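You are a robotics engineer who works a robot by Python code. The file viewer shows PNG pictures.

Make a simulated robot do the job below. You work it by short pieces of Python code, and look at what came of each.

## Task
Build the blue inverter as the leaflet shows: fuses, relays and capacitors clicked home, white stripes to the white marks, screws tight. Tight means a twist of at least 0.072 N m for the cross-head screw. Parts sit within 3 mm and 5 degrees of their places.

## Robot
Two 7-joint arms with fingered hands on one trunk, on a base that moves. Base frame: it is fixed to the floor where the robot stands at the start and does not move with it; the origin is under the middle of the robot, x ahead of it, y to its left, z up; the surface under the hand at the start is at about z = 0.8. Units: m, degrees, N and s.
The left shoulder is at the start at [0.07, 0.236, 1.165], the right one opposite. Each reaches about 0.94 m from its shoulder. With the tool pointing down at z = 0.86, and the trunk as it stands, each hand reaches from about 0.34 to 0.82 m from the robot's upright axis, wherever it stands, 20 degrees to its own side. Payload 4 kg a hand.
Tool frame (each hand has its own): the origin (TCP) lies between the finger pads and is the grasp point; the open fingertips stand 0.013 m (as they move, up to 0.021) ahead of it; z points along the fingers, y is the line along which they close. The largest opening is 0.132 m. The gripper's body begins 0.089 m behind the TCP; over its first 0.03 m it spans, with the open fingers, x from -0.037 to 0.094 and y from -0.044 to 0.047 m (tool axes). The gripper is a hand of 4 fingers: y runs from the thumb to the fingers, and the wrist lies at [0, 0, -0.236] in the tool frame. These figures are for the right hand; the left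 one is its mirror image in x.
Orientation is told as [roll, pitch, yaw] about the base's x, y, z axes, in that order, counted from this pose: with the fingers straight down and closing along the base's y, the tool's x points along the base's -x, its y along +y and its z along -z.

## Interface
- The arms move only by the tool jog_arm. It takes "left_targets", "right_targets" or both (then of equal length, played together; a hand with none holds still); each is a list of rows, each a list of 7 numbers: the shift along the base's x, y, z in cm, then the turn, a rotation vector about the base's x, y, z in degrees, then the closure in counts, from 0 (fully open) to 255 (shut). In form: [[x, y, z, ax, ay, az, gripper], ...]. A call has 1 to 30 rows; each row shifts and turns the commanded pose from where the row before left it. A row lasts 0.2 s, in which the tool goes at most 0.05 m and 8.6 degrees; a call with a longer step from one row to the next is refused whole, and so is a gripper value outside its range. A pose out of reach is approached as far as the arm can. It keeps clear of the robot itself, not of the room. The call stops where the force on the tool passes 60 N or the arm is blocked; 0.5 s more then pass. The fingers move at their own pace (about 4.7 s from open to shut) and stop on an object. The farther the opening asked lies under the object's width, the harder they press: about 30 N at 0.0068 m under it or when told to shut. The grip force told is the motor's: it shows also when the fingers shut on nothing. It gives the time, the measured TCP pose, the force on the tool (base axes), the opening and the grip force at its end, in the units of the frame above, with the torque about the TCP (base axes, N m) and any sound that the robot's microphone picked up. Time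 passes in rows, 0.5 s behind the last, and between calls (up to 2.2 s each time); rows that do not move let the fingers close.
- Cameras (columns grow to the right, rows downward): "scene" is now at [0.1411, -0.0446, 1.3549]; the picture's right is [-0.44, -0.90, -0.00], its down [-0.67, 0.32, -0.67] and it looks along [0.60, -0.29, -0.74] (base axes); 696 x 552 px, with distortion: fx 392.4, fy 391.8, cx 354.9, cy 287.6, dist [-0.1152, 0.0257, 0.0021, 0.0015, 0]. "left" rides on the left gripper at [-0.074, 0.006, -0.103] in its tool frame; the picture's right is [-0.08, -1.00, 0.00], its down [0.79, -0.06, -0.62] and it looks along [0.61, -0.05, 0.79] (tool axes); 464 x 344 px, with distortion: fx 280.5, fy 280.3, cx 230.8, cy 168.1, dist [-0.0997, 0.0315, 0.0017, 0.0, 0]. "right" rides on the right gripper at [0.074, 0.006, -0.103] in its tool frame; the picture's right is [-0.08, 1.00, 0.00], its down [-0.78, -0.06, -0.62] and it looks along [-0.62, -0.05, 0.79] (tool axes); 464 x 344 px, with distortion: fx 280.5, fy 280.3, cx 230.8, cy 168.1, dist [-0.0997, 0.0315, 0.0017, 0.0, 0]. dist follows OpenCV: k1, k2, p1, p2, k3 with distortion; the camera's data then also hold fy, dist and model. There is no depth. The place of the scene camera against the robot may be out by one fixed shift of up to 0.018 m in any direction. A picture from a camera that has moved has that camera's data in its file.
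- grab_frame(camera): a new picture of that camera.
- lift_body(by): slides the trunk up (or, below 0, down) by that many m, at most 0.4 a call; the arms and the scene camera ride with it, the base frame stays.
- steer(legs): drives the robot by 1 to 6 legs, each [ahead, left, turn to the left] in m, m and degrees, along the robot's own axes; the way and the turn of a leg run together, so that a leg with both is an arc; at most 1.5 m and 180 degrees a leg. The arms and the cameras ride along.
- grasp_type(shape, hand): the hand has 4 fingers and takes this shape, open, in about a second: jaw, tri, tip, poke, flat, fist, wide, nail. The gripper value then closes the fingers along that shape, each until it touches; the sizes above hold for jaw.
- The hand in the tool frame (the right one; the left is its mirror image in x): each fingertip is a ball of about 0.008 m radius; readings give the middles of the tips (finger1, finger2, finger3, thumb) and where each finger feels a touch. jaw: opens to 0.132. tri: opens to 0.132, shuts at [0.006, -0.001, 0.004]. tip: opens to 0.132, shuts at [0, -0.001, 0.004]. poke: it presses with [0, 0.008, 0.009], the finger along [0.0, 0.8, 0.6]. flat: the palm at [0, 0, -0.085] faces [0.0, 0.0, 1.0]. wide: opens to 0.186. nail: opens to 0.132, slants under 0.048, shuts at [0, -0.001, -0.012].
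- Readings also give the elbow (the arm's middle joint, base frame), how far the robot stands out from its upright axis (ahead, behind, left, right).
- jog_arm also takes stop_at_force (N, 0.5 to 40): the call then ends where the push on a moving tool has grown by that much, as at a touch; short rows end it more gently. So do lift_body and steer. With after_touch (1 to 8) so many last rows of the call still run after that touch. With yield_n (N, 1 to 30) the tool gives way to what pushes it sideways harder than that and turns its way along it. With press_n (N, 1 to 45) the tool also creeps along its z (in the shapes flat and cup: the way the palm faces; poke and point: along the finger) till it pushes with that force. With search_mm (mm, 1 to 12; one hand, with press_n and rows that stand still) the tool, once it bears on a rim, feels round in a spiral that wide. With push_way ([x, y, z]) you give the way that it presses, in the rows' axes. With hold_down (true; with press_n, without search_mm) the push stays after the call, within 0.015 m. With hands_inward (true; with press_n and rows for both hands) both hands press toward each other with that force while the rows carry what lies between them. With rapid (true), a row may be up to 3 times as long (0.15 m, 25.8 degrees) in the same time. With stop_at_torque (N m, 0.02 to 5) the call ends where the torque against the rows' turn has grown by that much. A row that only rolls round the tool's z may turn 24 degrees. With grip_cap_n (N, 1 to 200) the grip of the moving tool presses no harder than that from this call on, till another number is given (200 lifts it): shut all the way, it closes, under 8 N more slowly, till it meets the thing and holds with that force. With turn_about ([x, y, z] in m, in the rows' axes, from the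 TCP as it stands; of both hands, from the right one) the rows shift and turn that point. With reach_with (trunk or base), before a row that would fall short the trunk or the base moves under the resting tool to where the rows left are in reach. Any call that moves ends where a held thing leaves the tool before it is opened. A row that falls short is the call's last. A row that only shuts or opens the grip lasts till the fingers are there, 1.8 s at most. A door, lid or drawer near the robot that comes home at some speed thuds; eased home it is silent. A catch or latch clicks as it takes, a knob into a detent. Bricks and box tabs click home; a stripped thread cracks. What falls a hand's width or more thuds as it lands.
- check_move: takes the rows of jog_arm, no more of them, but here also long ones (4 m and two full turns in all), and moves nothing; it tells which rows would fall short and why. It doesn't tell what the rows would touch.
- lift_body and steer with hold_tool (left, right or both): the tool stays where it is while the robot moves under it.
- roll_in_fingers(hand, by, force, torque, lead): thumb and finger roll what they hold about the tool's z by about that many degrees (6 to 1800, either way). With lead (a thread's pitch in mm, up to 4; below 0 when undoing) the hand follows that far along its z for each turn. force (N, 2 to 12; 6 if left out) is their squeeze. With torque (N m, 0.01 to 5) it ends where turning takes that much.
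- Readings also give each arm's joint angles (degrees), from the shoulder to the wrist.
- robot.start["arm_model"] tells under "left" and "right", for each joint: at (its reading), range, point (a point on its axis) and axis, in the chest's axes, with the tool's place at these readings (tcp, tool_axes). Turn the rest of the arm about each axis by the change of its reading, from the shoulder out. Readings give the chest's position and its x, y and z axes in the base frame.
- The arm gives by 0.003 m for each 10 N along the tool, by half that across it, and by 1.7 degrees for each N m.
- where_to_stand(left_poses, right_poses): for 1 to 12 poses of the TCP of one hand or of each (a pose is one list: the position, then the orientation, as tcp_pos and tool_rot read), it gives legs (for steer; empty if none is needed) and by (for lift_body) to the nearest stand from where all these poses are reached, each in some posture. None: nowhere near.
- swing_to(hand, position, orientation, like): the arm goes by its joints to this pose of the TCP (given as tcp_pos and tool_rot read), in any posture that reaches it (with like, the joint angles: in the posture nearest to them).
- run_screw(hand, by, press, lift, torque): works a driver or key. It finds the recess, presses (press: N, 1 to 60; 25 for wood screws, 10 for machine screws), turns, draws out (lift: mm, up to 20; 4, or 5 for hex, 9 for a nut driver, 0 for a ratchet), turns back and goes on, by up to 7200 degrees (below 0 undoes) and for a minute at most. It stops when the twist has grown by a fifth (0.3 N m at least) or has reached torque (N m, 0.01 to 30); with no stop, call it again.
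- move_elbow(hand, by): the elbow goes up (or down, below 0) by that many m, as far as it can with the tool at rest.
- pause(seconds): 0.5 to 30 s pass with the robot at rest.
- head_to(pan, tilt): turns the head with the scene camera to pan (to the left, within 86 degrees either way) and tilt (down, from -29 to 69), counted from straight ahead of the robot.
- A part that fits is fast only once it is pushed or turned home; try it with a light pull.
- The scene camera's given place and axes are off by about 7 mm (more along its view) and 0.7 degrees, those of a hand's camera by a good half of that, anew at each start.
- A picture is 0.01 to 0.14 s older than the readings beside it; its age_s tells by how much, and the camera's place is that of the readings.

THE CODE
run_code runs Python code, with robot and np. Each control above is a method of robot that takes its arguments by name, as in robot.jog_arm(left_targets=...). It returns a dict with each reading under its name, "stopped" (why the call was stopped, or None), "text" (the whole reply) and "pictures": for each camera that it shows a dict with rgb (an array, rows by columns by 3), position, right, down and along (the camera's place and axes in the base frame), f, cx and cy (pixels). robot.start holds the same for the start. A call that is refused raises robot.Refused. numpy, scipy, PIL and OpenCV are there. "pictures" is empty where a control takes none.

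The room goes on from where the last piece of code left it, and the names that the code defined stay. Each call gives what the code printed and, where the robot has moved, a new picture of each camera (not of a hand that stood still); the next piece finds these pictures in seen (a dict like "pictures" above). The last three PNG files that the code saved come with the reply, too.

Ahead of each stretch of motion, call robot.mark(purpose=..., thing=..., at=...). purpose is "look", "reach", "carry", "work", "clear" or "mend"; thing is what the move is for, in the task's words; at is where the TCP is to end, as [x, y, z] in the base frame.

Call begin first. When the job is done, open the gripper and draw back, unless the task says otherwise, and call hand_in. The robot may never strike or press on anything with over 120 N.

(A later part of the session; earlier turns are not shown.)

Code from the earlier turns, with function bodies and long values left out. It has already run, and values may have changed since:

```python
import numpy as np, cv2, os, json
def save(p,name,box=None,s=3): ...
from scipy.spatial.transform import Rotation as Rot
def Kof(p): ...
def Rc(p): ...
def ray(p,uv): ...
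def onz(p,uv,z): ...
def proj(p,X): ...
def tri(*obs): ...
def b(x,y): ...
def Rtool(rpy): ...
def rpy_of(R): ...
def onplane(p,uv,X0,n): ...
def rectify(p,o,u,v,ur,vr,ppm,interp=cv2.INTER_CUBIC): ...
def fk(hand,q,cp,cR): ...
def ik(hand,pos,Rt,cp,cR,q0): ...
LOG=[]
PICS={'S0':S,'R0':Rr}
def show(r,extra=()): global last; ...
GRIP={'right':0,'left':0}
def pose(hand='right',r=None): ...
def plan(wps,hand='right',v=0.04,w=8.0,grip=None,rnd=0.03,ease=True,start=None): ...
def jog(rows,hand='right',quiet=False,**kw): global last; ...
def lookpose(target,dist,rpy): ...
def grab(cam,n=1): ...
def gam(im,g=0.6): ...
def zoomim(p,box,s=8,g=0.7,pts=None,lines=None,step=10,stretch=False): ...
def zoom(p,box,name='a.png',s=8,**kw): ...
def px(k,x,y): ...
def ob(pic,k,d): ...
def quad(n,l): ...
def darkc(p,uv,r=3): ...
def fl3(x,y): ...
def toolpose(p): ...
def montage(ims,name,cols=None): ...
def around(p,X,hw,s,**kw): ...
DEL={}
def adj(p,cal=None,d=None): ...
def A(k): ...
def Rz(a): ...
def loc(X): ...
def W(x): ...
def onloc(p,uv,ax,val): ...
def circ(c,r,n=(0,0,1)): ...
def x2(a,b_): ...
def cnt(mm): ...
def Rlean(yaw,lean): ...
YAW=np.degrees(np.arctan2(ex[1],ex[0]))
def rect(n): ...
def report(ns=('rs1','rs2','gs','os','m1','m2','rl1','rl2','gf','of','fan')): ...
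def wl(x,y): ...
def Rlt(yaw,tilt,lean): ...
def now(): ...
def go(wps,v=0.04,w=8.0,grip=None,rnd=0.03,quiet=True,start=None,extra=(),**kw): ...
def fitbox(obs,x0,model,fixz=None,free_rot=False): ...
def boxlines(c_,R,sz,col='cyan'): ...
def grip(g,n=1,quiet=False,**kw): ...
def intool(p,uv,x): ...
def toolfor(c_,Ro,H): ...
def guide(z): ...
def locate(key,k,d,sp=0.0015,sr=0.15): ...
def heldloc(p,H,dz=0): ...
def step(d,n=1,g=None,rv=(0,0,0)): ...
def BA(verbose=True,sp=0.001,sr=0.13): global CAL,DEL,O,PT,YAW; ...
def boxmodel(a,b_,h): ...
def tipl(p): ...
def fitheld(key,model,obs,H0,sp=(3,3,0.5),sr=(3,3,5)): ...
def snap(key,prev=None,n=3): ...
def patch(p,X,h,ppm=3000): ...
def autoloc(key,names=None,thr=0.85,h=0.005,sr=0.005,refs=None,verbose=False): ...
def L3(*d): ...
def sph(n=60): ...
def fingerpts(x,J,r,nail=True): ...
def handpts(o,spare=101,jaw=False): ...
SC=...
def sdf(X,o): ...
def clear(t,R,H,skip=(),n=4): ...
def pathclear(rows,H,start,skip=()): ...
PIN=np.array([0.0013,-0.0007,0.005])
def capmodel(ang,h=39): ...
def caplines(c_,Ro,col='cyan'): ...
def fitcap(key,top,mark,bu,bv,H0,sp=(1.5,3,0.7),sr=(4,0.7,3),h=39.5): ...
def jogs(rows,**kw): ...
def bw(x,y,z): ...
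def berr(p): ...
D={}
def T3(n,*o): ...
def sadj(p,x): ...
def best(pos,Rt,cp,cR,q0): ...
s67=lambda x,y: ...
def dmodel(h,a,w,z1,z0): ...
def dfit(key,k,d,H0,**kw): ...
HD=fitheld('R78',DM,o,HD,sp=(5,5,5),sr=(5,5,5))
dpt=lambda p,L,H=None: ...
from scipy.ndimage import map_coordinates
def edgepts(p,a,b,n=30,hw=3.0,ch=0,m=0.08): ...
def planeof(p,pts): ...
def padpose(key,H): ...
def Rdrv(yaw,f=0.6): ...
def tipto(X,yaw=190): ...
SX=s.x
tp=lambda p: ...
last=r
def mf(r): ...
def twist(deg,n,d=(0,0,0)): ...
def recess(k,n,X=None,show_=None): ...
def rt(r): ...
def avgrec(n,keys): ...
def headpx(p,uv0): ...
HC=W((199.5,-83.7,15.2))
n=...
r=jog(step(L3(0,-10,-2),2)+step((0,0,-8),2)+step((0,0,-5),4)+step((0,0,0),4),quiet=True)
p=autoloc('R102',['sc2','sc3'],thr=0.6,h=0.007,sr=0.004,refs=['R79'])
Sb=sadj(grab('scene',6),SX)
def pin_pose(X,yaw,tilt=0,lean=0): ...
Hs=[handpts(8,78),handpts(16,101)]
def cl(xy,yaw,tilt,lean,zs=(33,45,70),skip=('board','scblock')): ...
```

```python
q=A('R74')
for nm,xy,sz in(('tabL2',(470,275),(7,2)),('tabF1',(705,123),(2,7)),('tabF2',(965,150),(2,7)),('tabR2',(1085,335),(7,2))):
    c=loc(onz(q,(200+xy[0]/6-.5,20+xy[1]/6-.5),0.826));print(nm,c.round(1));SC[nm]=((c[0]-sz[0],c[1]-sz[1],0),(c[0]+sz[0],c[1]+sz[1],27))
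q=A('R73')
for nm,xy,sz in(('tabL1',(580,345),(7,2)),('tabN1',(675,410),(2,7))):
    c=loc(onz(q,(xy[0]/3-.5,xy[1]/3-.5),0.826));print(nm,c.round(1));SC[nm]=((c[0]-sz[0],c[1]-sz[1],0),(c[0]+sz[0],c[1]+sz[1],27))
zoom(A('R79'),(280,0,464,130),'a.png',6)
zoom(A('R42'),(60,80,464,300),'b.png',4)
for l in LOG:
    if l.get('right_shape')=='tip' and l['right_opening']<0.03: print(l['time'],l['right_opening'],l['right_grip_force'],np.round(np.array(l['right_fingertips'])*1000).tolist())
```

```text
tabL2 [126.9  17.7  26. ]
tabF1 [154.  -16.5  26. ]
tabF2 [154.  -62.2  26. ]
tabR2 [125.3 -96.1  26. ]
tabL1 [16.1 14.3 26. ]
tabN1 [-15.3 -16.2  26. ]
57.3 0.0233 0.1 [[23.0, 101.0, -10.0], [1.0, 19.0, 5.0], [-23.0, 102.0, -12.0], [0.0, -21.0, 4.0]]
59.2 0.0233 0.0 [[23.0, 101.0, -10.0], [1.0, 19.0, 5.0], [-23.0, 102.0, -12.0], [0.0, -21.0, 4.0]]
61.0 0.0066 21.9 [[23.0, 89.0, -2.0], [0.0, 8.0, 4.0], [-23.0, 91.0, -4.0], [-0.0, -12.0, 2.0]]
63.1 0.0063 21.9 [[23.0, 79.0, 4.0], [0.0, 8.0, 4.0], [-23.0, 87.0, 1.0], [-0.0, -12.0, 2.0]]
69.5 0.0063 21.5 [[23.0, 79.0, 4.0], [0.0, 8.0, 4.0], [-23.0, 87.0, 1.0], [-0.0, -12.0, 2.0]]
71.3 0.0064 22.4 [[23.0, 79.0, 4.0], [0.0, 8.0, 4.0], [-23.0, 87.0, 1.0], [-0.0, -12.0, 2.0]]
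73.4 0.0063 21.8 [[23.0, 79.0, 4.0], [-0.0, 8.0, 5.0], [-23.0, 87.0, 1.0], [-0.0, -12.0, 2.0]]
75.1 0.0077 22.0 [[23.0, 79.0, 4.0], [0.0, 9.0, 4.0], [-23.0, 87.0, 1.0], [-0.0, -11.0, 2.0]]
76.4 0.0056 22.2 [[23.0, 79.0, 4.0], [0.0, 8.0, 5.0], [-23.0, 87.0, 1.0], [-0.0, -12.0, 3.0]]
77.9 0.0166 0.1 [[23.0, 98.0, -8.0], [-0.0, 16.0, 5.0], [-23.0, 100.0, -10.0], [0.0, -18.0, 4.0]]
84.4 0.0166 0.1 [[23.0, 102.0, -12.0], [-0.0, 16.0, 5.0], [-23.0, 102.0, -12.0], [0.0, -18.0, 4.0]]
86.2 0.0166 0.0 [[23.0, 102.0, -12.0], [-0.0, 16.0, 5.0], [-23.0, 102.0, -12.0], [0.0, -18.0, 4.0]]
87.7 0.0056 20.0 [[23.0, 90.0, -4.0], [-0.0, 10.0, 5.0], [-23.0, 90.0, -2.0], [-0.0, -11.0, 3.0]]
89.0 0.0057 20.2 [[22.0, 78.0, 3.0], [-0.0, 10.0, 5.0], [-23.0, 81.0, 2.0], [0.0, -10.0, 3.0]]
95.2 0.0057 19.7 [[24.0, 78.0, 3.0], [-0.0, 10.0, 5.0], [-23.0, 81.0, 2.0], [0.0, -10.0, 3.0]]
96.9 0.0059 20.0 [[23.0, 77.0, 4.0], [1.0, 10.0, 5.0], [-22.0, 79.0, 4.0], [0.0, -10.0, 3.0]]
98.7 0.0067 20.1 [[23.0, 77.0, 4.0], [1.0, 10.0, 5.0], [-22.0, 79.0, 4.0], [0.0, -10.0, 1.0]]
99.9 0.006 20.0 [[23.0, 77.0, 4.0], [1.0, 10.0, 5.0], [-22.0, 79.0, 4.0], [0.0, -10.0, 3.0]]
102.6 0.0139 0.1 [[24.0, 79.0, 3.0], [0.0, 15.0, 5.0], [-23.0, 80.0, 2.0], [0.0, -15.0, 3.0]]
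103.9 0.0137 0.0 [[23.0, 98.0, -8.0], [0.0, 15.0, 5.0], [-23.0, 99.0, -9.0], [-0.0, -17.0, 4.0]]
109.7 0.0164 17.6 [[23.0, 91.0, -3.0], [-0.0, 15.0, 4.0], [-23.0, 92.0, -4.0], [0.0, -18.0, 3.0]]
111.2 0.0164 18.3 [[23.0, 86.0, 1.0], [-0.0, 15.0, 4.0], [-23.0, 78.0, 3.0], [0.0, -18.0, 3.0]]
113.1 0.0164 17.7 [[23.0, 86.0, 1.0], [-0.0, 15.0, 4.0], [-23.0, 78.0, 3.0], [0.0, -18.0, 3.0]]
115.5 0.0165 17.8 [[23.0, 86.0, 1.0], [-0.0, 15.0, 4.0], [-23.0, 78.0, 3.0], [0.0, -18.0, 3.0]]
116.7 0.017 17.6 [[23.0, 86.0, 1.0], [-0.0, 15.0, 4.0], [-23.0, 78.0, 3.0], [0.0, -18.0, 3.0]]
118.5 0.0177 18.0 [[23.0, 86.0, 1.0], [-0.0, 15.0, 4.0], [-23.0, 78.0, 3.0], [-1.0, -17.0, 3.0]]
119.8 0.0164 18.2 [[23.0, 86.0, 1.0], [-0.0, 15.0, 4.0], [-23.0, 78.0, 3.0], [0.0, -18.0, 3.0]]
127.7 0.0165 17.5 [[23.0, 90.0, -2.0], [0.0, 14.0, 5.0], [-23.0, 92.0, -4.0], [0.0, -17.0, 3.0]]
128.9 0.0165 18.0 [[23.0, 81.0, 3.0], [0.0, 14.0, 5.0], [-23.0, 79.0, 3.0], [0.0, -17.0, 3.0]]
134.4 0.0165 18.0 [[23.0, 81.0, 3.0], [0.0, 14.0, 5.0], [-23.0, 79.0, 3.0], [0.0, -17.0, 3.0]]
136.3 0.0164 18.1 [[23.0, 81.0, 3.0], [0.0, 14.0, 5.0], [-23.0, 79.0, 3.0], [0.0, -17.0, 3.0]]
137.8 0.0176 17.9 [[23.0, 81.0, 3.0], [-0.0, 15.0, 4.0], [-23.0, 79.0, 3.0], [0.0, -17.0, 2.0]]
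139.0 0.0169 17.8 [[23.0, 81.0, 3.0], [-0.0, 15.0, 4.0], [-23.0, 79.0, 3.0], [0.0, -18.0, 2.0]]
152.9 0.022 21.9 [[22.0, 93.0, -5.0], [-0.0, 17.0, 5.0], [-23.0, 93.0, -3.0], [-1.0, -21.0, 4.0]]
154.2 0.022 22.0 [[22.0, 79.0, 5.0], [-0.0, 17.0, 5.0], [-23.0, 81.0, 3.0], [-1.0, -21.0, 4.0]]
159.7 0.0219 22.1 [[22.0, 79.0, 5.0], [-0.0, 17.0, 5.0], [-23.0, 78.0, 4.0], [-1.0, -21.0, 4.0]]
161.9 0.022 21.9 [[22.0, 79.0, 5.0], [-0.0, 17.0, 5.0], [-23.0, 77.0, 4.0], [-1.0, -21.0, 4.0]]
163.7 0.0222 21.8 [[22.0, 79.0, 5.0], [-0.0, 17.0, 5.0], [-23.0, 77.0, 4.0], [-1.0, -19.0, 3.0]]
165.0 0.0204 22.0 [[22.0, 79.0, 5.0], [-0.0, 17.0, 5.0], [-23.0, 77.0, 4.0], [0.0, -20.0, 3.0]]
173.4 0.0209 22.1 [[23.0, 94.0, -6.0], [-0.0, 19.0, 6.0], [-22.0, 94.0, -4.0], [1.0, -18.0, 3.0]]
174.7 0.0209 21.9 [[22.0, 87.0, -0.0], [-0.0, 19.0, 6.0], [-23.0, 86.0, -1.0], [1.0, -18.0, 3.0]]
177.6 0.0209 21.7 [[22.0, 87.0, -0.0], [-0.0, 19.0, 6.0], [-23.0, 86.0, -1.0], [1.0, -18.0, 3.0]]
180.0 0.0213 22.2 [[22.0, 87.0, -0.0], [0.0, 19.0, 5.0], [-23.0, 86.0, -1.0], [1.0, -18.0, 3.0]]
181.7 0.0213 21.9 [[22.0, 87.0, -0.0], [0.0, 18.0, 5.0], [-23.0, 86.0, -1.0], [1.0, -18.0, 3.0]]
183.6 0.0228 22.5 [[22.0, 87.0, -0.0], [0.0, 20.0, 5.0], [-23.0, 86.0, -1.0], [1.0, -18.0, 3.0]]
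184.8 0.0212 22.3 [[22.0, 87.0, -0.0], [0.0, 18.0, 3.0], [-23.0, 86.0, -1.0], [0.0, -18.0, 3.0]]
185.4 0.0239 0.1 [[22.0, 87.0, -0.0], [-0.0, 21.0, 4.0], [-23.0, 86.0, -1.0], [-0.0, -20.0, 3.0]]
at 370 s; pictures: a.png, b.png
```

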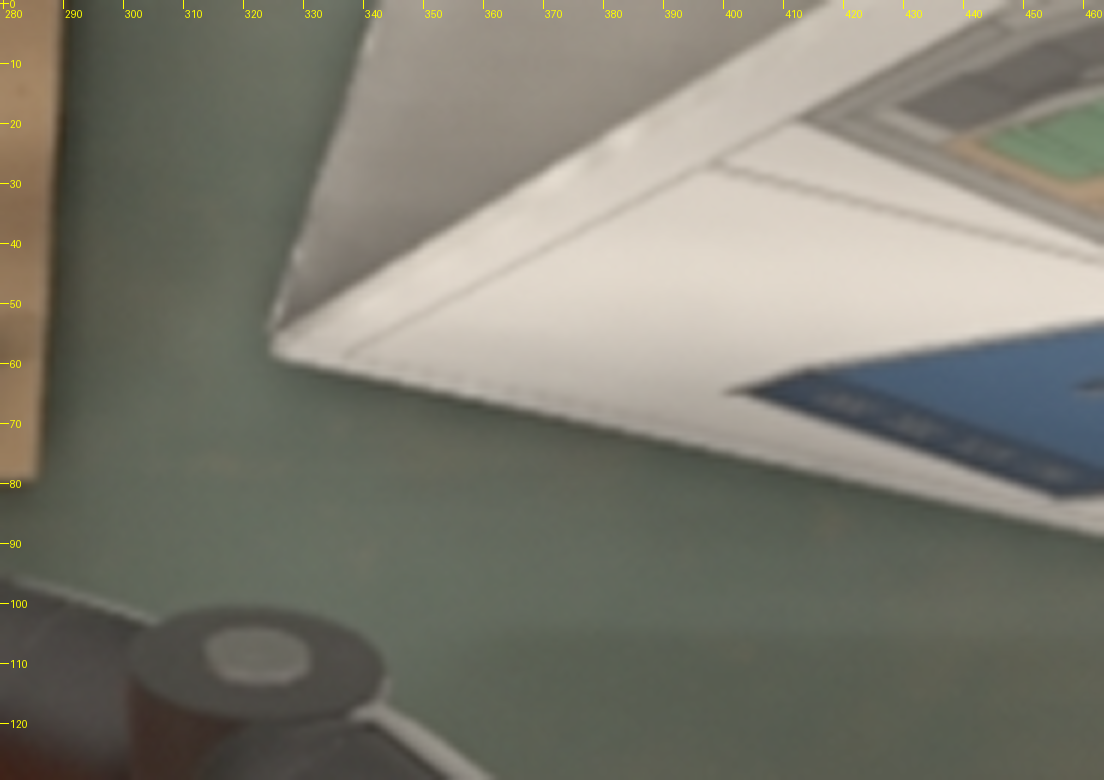

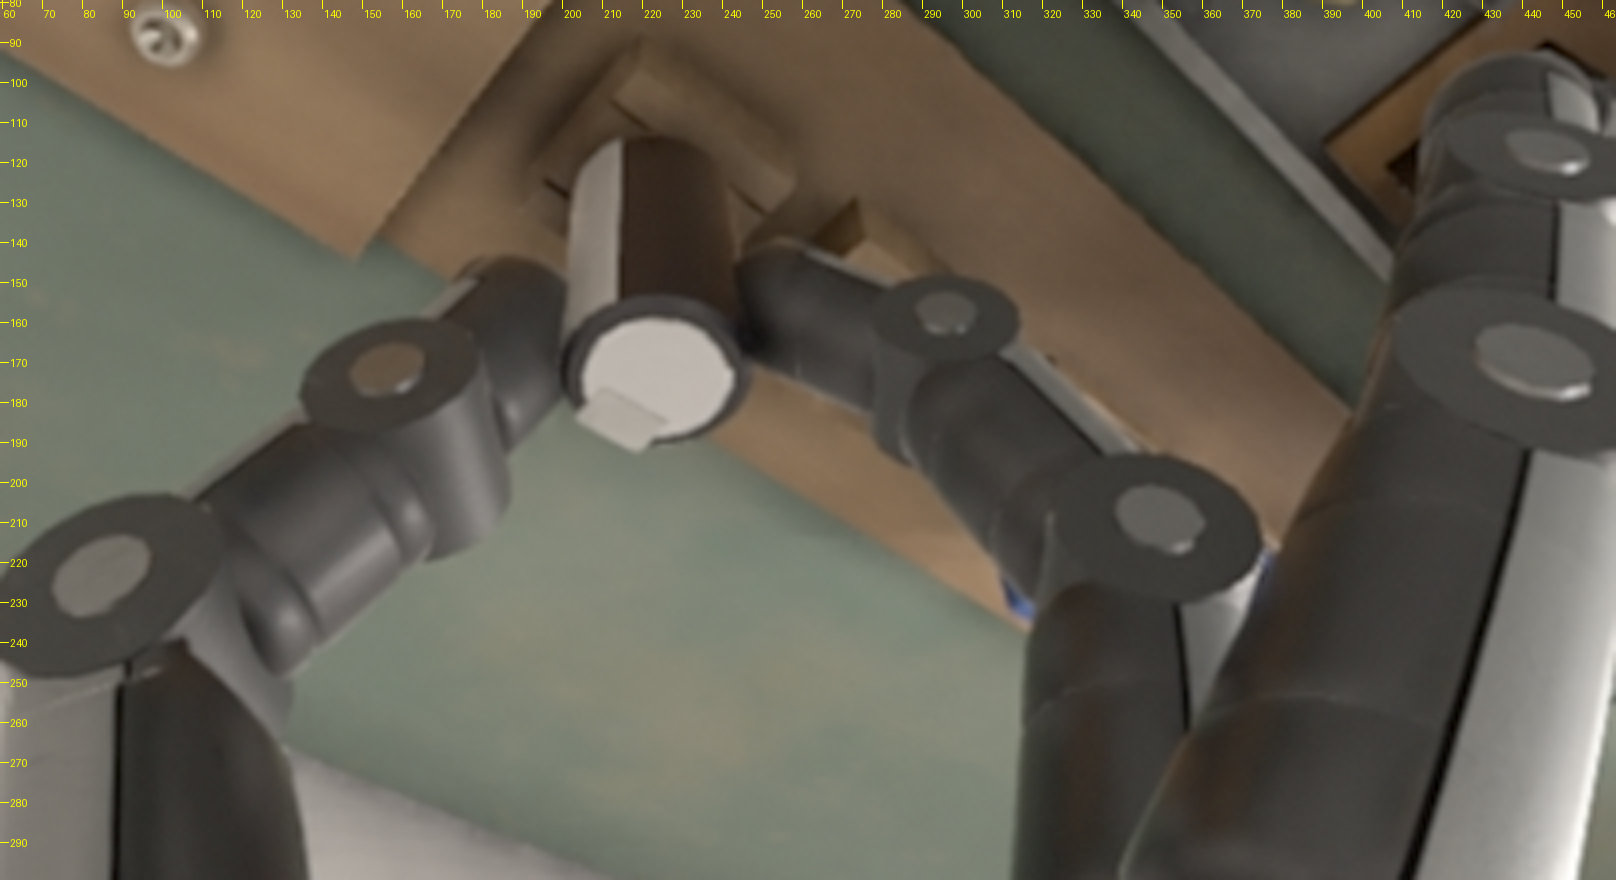

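```python
q=A('R79')
print('leaflet',[loc(onz(q,px('a',*xy),0.7975)).round(0) for xy in[(272,355),(1100,537),(380,5)]])
SC['leaf']=((188,-600,0),(330,-183,330))
Hs=[handpts(8,78),handpts(15,101)]
from scipy.optimize import minimize
for nm,xy,y0s in(('p1',(0,0),(114,)),('p2',(136.7,0),(-116,-130)),('p3',(136.2,-81.3),(-82,-70))):
    for zs in((34,45,70),(38,45,70)):
        for y0 in y0s:
            s=minimize(lambda x:-cl(xy,x[0],0,x[1],zs,('board','rimn','rimf'))[0]+0.02*abs(x[1]),[y0,2 if y0!=-70 else 12],method='Nelder-Mead',options=dict(initial_simplex=np.array([[y0,0],[y0+4,0],[y0+2,6]])+[0,12*(y0==-70)],maxfev=50))
            print(nm,zs[0],s.x.round(1),[clear(*pin_pose(W((*xy,zs[0])),s.x[0],0,s.x[1]),H,('board',),3) for H in Hs])
for nm,xy,yws in(('sc2',(239.8,-106.8),(100,110,120,130,60,40)),('sc1',(199.6,-83.7),(-130,-115,-100,-90,-80)),('sc3',(199.8,-130.2),(-90,-80,-70,-60))):
    print(nm,[(yw,cl(xy,yw,0,0,(17,35,70),('scblock','rack','table'))) for yw in yws])
```

```text
leaflet [array([ 196., -185.,   -3.]), array([ 159., -347.,   -3.]), array([ 248., -195.,   -3.])]
p1 34 [98.9 -1.6] [[(2.7, 'th', 'hsl'), (3.3, 'th', 'tabL1'), (3.5, 'f2', 'tabN1')], [(2.4, 'f2', 'tabN1'), (2.5, 'th', 'hsl'), (2.8, 'th', 'tabL1')]]
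p1 38 [110.5  14.8] [[(3.6, 'th', 'tabL1'), (3.7, 'th', 'hsl'), (5.4, 'f2', 'tabN1')], [(3.6, 'th', 'tabL1'), (4.3, 'th', 'hsl'), (4.6, 'f2', 'tabN1')]]
p2 34 [-100.6    7.3] [[(2.5, 'th', 'hsl'), (2.8, 'f2', 'tabF1'), (7.3, 'th', 'tabL2')], [(2.0, 'f2', 'tabF1'), (2.0, 'th', 'hsl'), (5.8, 'f2', 'rimf')]]
p2 34 [-127.    -5.7] [[(2.6, 'f2', 'tabF1'), (3.3, 'th', 'tabL2'), (8.5, 'f2', 'rimf')], [(1.1, 'f2', 'tabF1'), (1.3, 'th', 'tabL2'), (6.6, 'f2', 'rimf')]]
p2 38 [-114.3   13. ] [[(5.7, 'f2', 'tabF1'), (7.0, 'th', 'capB'), (7.7, 'th', 'tabL2')], [(4.5, 'f2', 'tabF1'), (6.6, 'th', 'tabL2'), (7.1, 'th', 'capB')]]
p2 38 [-125.6    0.1] [[(5.9, 'f2', 'tabF1'), (6.0, 'th', 'tabL2'), (10.1, 'th', 'capB')], [(4.0, 'f2', 'tabF1'), (4.0, 'th', 'tabL2'), (9.2, 'f2', 'rimf')]]
p3 34 [-81.9   1. ] [[(1.2, 'th', 'hsr'), (1.5, 'th', 'rpanel_in'), (3.7, 'th', 'tabR2')], [(1.2, 'th', 'rpanel_in'), (1.3, 'th', 'hsr'), (3.2, 'th', 'tabR2')]]
p3 34 [-69.   18.5] [[(0.6, 'th', 'tabR2'), (1.0, 'th', 'hsr'), (1.9, 'th', 'rpanel_in')], [(0.1, 'th', 'tabR2'), (0.2, 'th', 'hsr'), (0.9, 'th', 'rpanel_in')]]
p3 38 [-78.7   5.8] [[(1.7, 'th', 'hsr'), (2.0, 'th', 'rpanel_in'), (4.8, 'th', 'tabR2')], [(1.7, 'th', 'rpanel_in'), (2.2, 'th', 'hsr'), (4.1, 'th', 'tabR2')]]
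p3 38 [-74.5  11.4] [[(1.8, 'th', 'hsr'), (2.2, 'th', 'rpanel_in'), (3.9, 'th', 'tabR2')], [(1.8, 'th', 'rpanel_in'), (2.6, 'th', 'hsr'), (3.4, 'th', 'tabR2')]]
sc2 [(100, (-30.2, 'cam', 'leaf')), (110, (-27.8, 'cam', 'leaf')), (120, (-23.1, 'cam', 'leaf')), (130, (-16.2, 'cam', 'leaf')), (60, (-10.8, 'cam', 'leaf')), (40, (-2.4, 'f3', 'caph'))]
sc1 [(-130, (5.4, 'f3', 'leaf')), (-115, (8.1, 'th', 'rimf')), (-100, (8.4, 'th', 'rimf')), (-90, (5.7, 'th', 'rpanel_in')), (-80, (-3.2, 'th', 'rpanel_in'))]
sc3 [(-90, (5.2, 'th', 'rpanel')), (-80, (8.7, 'palm', 'leaf')), (-70, (6.2, 'palm', 'leaf')), (-60, (0.2, 'palm', 'leaf'))]
at 370 s; pictures: none, as the robot has not moved
```

```python
AX=np.array([np.radians(-0.75),np.radians(-1.25),1.0])
def Rdrv(yaw,f=1.0):
    R0=Rlt(yaw,0,0);a=AX*[f,f,1];a/=np.linalg.norm(a);return R0@Rot.from_rotvec(np.cross(a,[0,0,1])).as_matrix()
HOLE=D['hole78']
wps=[tipto(W((200,-92,60)),188),tipto(W((208,0,108)),165),tipto(W((208,200,112)),90),tipto(HOLE+[0.003,-0.02,0.042],20),tipto(HOLE+[0,0,0.012],16)]
rows=plan(wps,'right',0.035,8.2,None,0.025,start=now());print(len(rows),robot.check_move(right_targets=rows[:30])['text'])
robot.mark(purpose='mend',thing='electric screwdriver back to its stand, to free the fingers for the screws',at=[float(x) for x in tipto(HOLE-[0,0,0.064],16)[0]])
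r=jogs(rows) if len(rows)>30 else jog(rows,quiet=True)
print(last['right_joint angles'])
p=snap('R103');zoom(p,(195,40,255,95),'a.png',16,stretch=(1,99.8),pts=[HOLE,tp(p)]);print(padpose('R103',HD))
```

```text
26 every row is in reach
right fingertips at the last pose, as now bent (base frame): [[0.653, 0.161, 1.02], [0.675, 0.169, 1.019], [0.698, 0.172, 1.02], [0.69, 0.117, 1.021]]
t 375.3 [0.6794, 0.1437, 1.0256] [1.0, 0.5, 16.2] F [0.5, 0.4, -3.9] open 0.0344 None
[-50.2, 133.0, 33.6, 96.7, -61.2, 23.4, 74.7]
({'tl': array([175.5741, 198.7404]), 'tr': array([261.8161, 192.657 ]), 'br': array([247.107 , 101.7267]), 'bl': array([193.8503, 106.4796])}, array([-0.5361, -1.3333]))
at 375 s; pictures: scene, right, a.png
```

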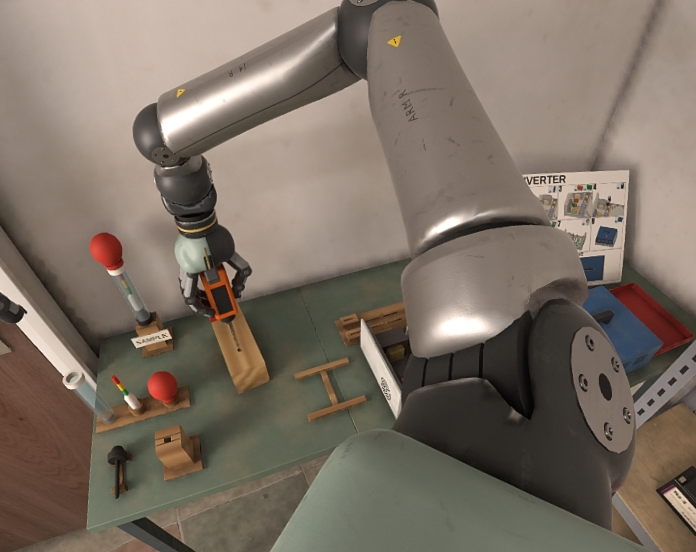

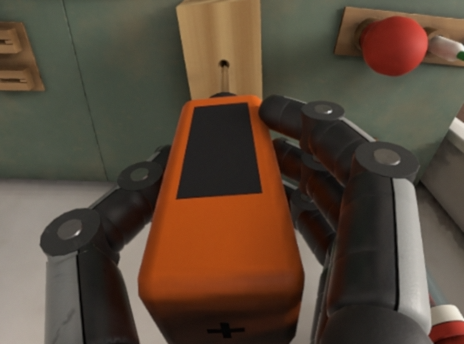

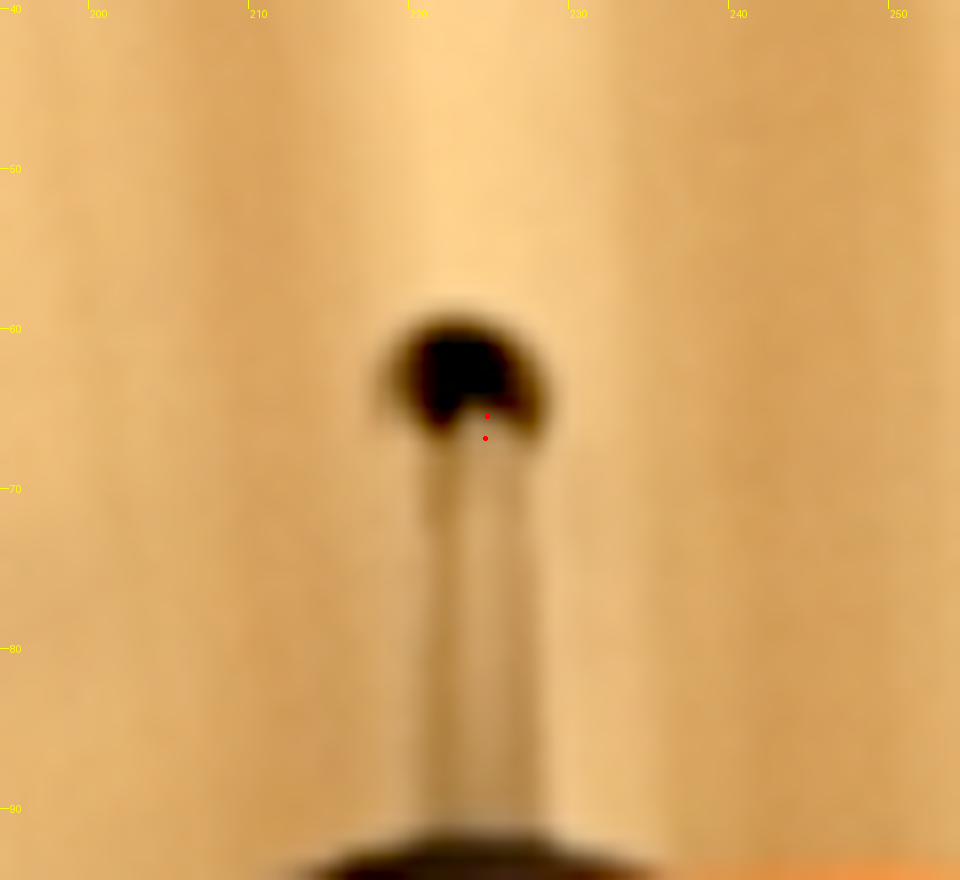

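```python
TIP=np.array([0.1,-3.4,149.3])/1000
hx=onz(p,px('a',462,392),0.8663);d=(hx-tp(p))*1000;print(d);dz=d[2];d[2]=-4
r=jog(step(d,2)+step((0,0,dz+4-8),3),quiet=True,stop_at_force=4)
p=snap('R104','R103');zoom(p,(195,45,255,100),'a.png',12,stretch=(1,99.8))
if not r['stopped']:
    r=jog(step((0,0,-50),10)+step((0,0,-10),6),quiet=True,stop_at_force=4);print(r['right_ft_torque'],tp(snap('R105')))
    zoom(A('R105'),(195,45,255,100),'b.png',12,stretch=(1,99.8));print(padpose('R105',HD))
```

```text
[  0.9836  -0.9769 -10.015 ]
t 376.6 [0.6834, 0.1421, 1.0065] [1.0, 0.6, 16.2] F [0.6, 0.4, -3.8] open 0.0344 None
Traceback (most recent call last):
  File "code154", line 4, in <module>
    p=snap('R104','R103');zoom(p,(195,45,255,100),'a.png',12,stretch=(1,99.8))
  File "code49", line 8, in snap
    if prev: DEL[key]=DEL[prev]*0.5
                      ~~~^^^^^^
KeyError: 'R103'
at 377 s; pictures: scene, right
```

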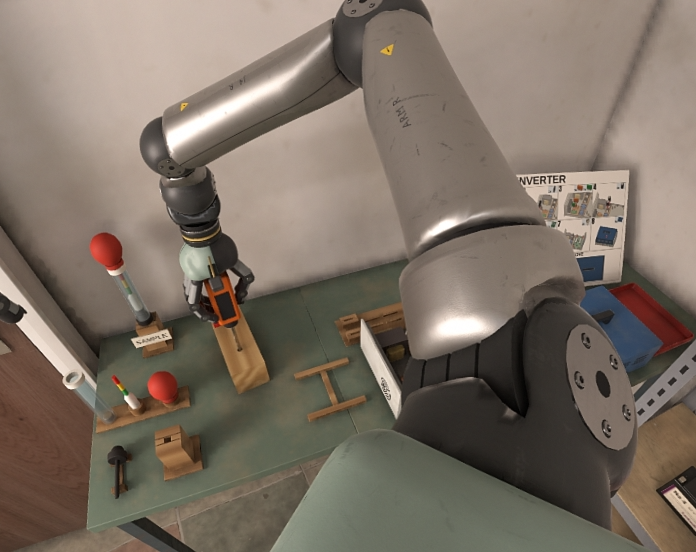

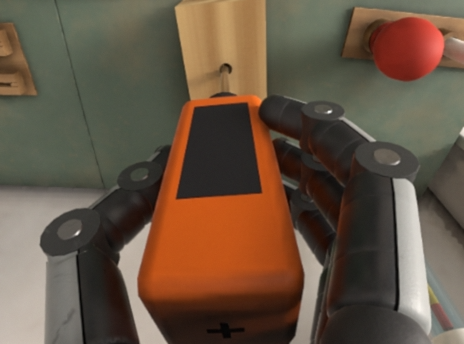

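```python
def snap(key,prev=None,n=3):
    PICS[key]=grab('right',n)
    if prev in DEL: DEL[key]=DEL[prev]*0.5
    return A(key)
p=A('R104');zoom(p,(195,45,255,100),'a.png',16,stretch=(1,99.8),pts=[tp(p),tp(p)*[1,1,0]+[0,0,0.8663]])
```

```text
at 377 s; pictures: a.png
```

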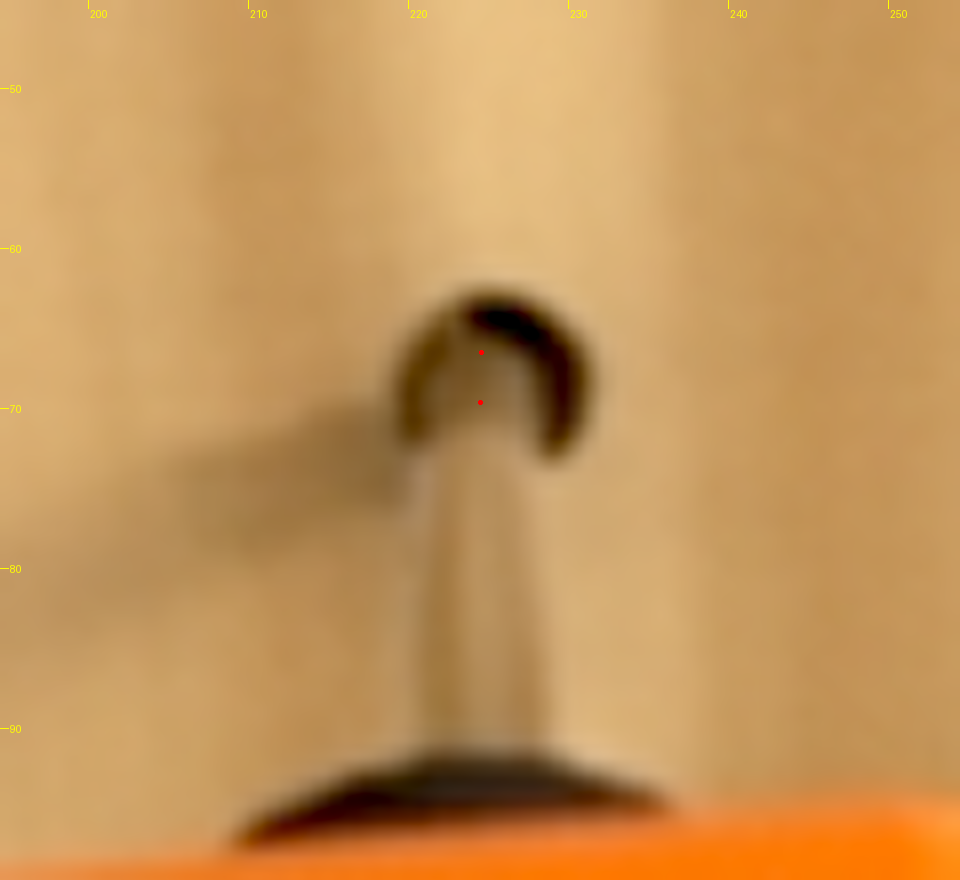

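```python
hx=onz(p,px('a',492,385),0.8663);d=(hx-tp(p))*1000*0.7;d[2]=-8;print(d)
r=jog(step(d,2)+step((0,0,-42),9)+step((0,0,-10),6),quiet=True,stop_at_force=4);p=snap('R105');print(r['right_ft_torque'],tp(p))
zoom(p,(195,60,255,110),'b.png',12,stretch=(1,99.8));print(padpose('R105',HD))
```

```text
[-0.7565  0.3013 -8.    ]
t 380.6 [0.6814, 0.1436, 0.9515] [1.1, 0.5, 16.2] F [-0.1, -0.2, -1.9] open 0.0345 stopped in row 17 (right hand): the force on the tool changed by as much as was asked; the commanded pose now lies on the row's line, as far along as the tool got
[-0.04, -0.02, -0.04] [0.6796 0.1423 0.8009]
({'tl': array([175.3005, 198.9842]), 'tr': array([261.601, 192.957]), 'br': array([247.0742, 101.8126]), 'bl': array([193.7514, 106.5584])}, array([-0.4867, -1.2899]))
at 381 s; pictures: scene, right, b.png
```

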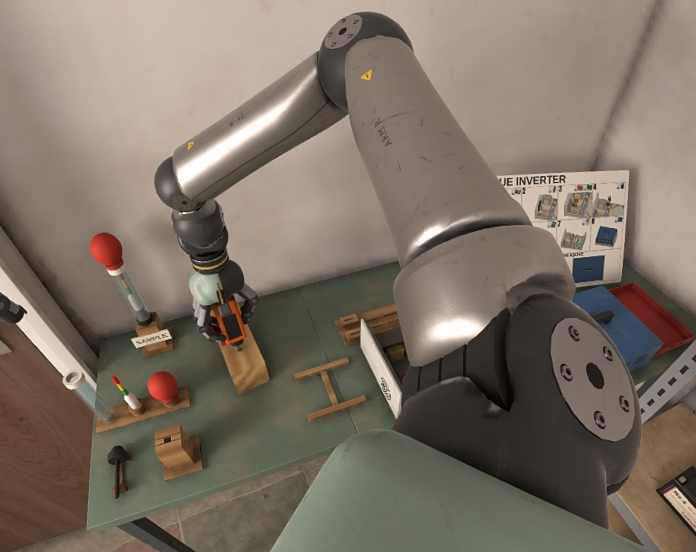

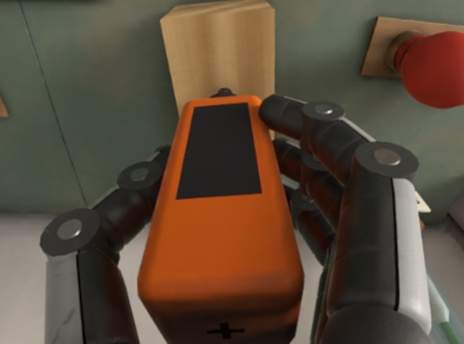

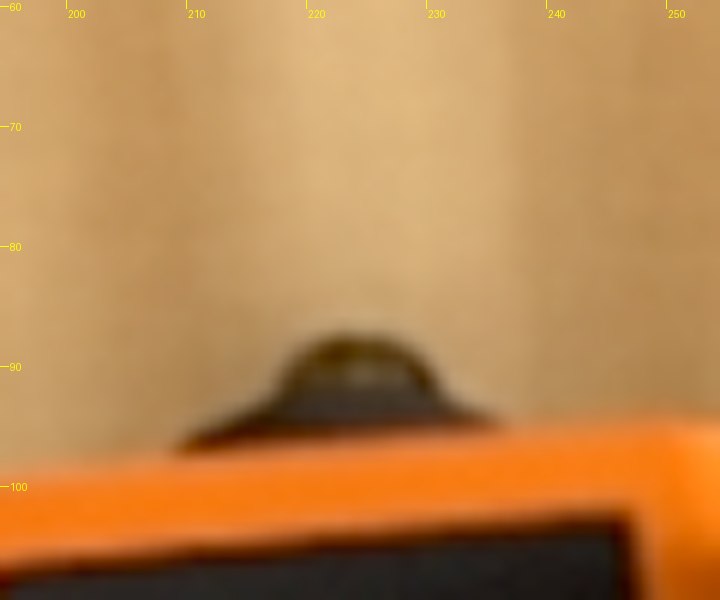

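```python
t,R=now()
robot.mark(purpose='clear',thing='electric screwdriver',at=[float(x) for x in t+[0,0,0.11]])
r=grip(cnt(68),quiet=True);print(r.get('right_touch'))
if r['right_opening']>0.06:
    r=go([(t+[0,0,0.06],None),(t+[0,0,0.115],None)],v=0.03)
    p=snap('R106');zoom(p,(150,20,320,180),'a.png',7)
```

```text
t 382.1 [0.6818, 0.1439, 0.9511] [1.1, 0.5, 16.2] F [-0.4, 0.8, -0.5] open 0.0676 None
None
t 383.8 [0.6824, 0.1447, 1.0665] [1.1, 0.5, 16.2] F [-0.3, 0.2, -0.1] open 0.0678 None
at 384 s; pictures: scene, right, a.png
```

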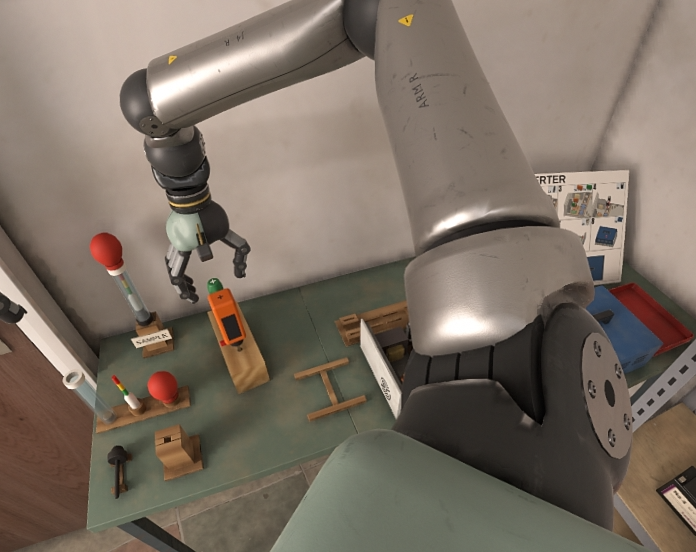

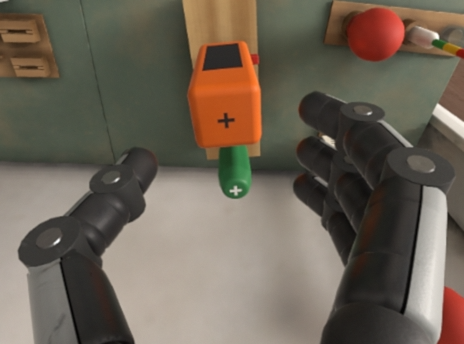

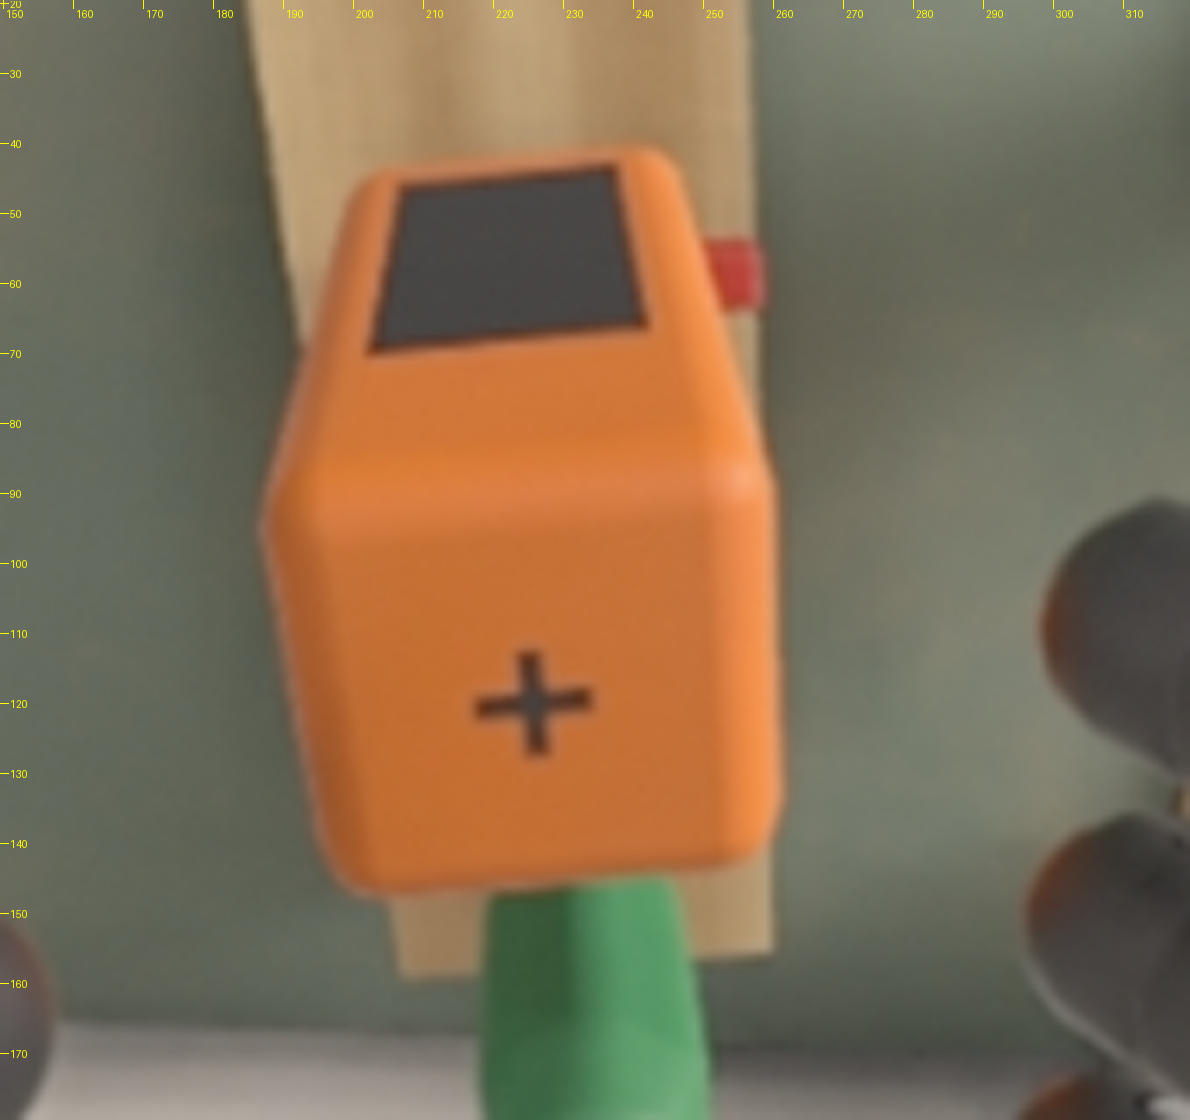

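```python
robot.mark(purpose='reach',thing='first cross-head screw',at=[float(x) for x in pin_pose(W((199.6,-83.7,16.6)),-118)[0]])
r=robot.grasp_type(shape='tip',hand='right');GRIP['right']=0;last=r
wps=[pin_pose(W((200,330,258)),-12),pin_pose(W((210,-40,140)),-108),pin_pose(W((200,-83.7,95)),-118),pin_pose(W((199.6,-83.7,36)),-118)]
st=now();rows=plan(wps,'right',0.027,7,cnt(18),0.03,start=st);print(len(rows),pathclear(rows,handpts(25),st),robot.check_move(right_targets=rows[:30])['text'])
r=jog(rows,quiet=True);print(r['right_joint angles'],r['right_fingertips'])
p=snap('R107');zoom(p,(100,40,380,240),'a.png',5,pts=[HC,D['s2'],D['s3'],D['k_nl'],D['k_fl'],D['k_nr']])
```

```text
25 [(16.9, 'th', 'rimf', 24), (20.7, 'th', 'tabF2', 23), (21.5, 'f3', 'leaf', 22), (24.0, 'f3', 'leaf', 21)] every row is in reach
right fingertips at the last pose, as now bent (base frame): [[0.852, -0.362, 0.85], [0.819, -0.374, 0.834], [0.834, -0.404, 0.847], [0.682, -0.325, 0.835]]
t 390.2 [0.7493, -0.3502, 0.8399] [-0.1, 0.3, -109.9] F [1.2, -0.1, 0.2] open 0.0184 None
[18.7, 98.8, -70.2, 71.1, -41.7, 22.9, 142.8] [[0.0229, 0.1012, -0.011], [0.0002, 0.0168, 0.0051], [-0.0226, 0.1021, -0.012], [0.0006, -0.0179, 0.0028]]
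at 390 s; pictures: scene, right, a.png
```

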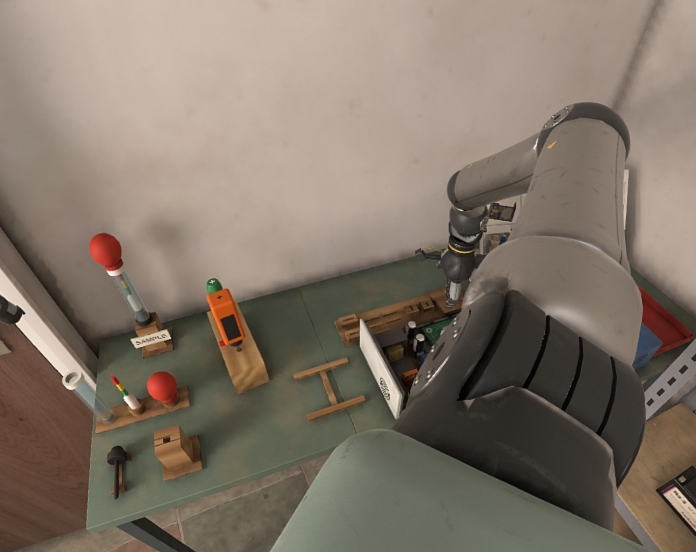

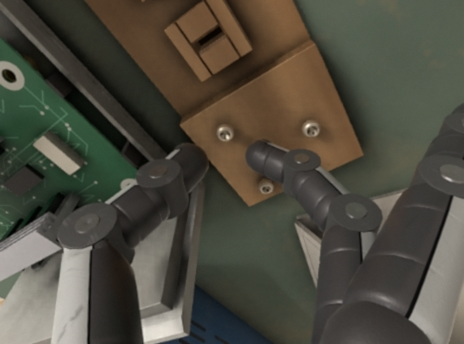

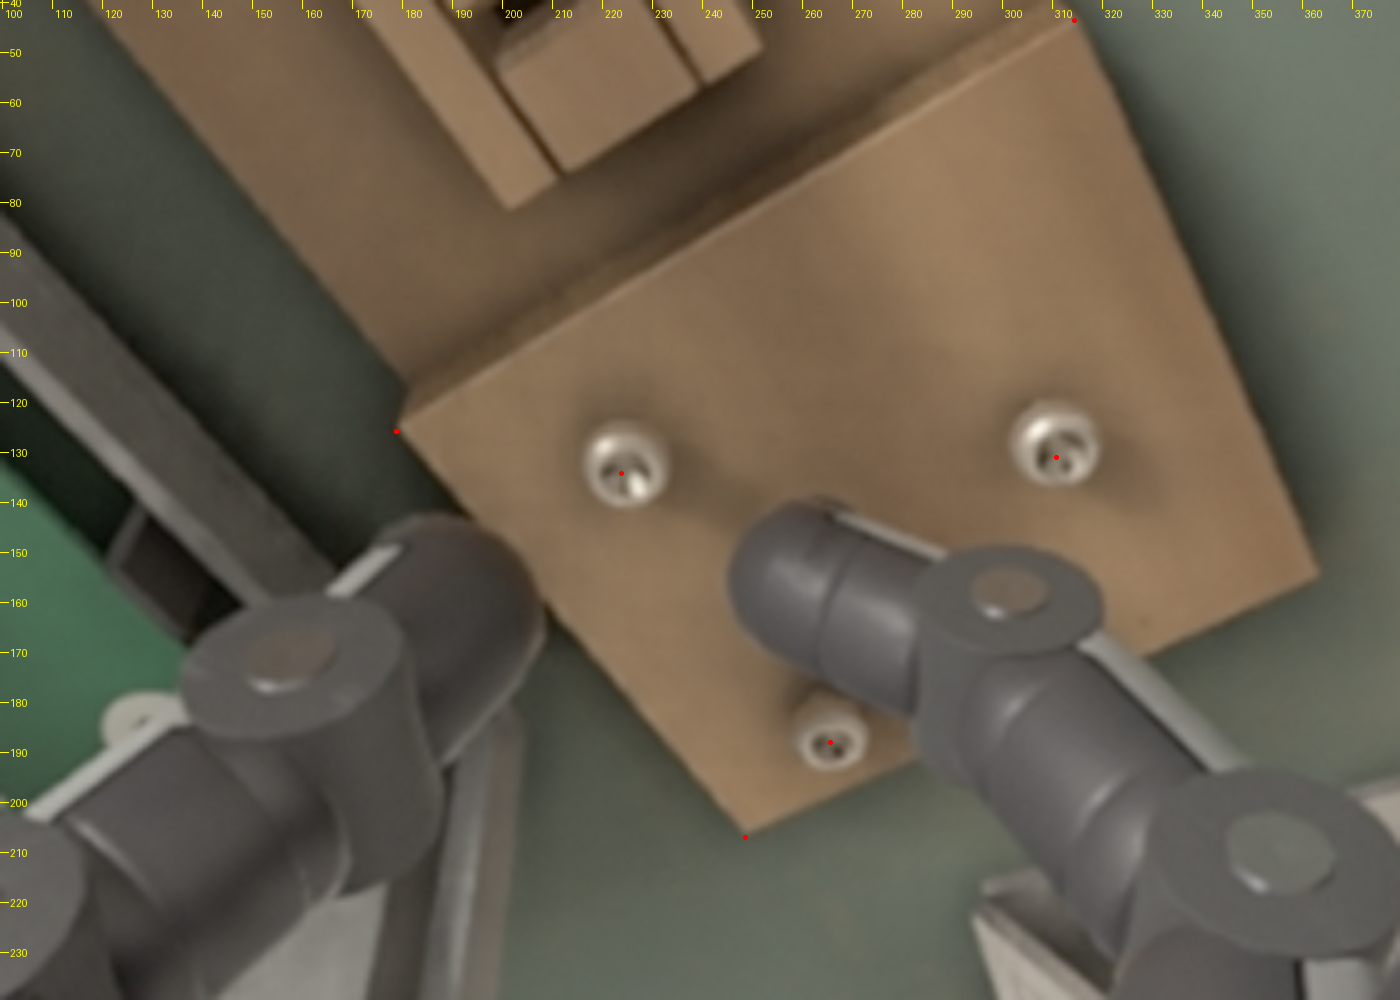

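```python
for k in('k_nl','k_fl','k_nr'): PT[k]=D[k]*[1,1,0]+[0,0,0.8084]
p=locate('R107','a',dict(k_nl=(398,427),k_fl=(1077,18),k_nr=(748,835)))
PT['k_fr']=onz(p,px('a',1320,573),0.8084);ob('R107','a',dict(k_fr=(1320,573)));print(loc(PT['k_fr']).round(1))
t,R=p['tool'];print('pinch',loc(t+R@PIN).round(1))
def circ3(c,r_,n=(0,0,1)):
    n=np.array(n,float);n/=np.linalg.norm(n);a=np.cross(n,[1,0.3,0.1]);a/=np.linalg.norm(a);b=np.cross(n,a);an=np.linspace(0,2*np.pi,41);return c+r_/1000*(np.outer(np.cos(an),a)+np.outer(np.sin(an),b))
def ball(p,ct,r_):
    c=p['tool'][0]+p['tool'][1]@np.array(ct)/1000;return circ3(c,r_,c-p['position'])
def screwlines(top,ax=(0,0,1)):
    ax=np.array(ax,float);ax/=np.linalg.norm(ax);f=lambda d:top-ax*d/1000
    return [(circ3(f(0),2.7,ax),'cyan'),(circ3(f(3.1),4,ax),'cyan'),(circ3(f(18),2,ax),'yellow'),(np.array([f(0),f(19.1)]),'yellow')]
zoom(p,(160,105,290,190),'a.png',11,lines=[ball(p,(1.3,16.8,5),8),ball(p,(1.3,-18.4,3.5),9.3)]+screwlines(W((199.6,-83.7,15.3))))
montage([around(p,X,13,22,stretch=(1,99.8),step=1000) for X in(HC,D['s2'],D['s3'])],'b.png')
```

```text
locate [-0.3 -0.2  0.2] [0.02 0.02 0.02] res [ 0.1  0.2  0.  -0.1 -0.1 -0.1]
[ 260.4 -144.     8.4]
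pinch [198.4 -85.9  35.9]
at 390 s; pictures: a.png, b.png
```

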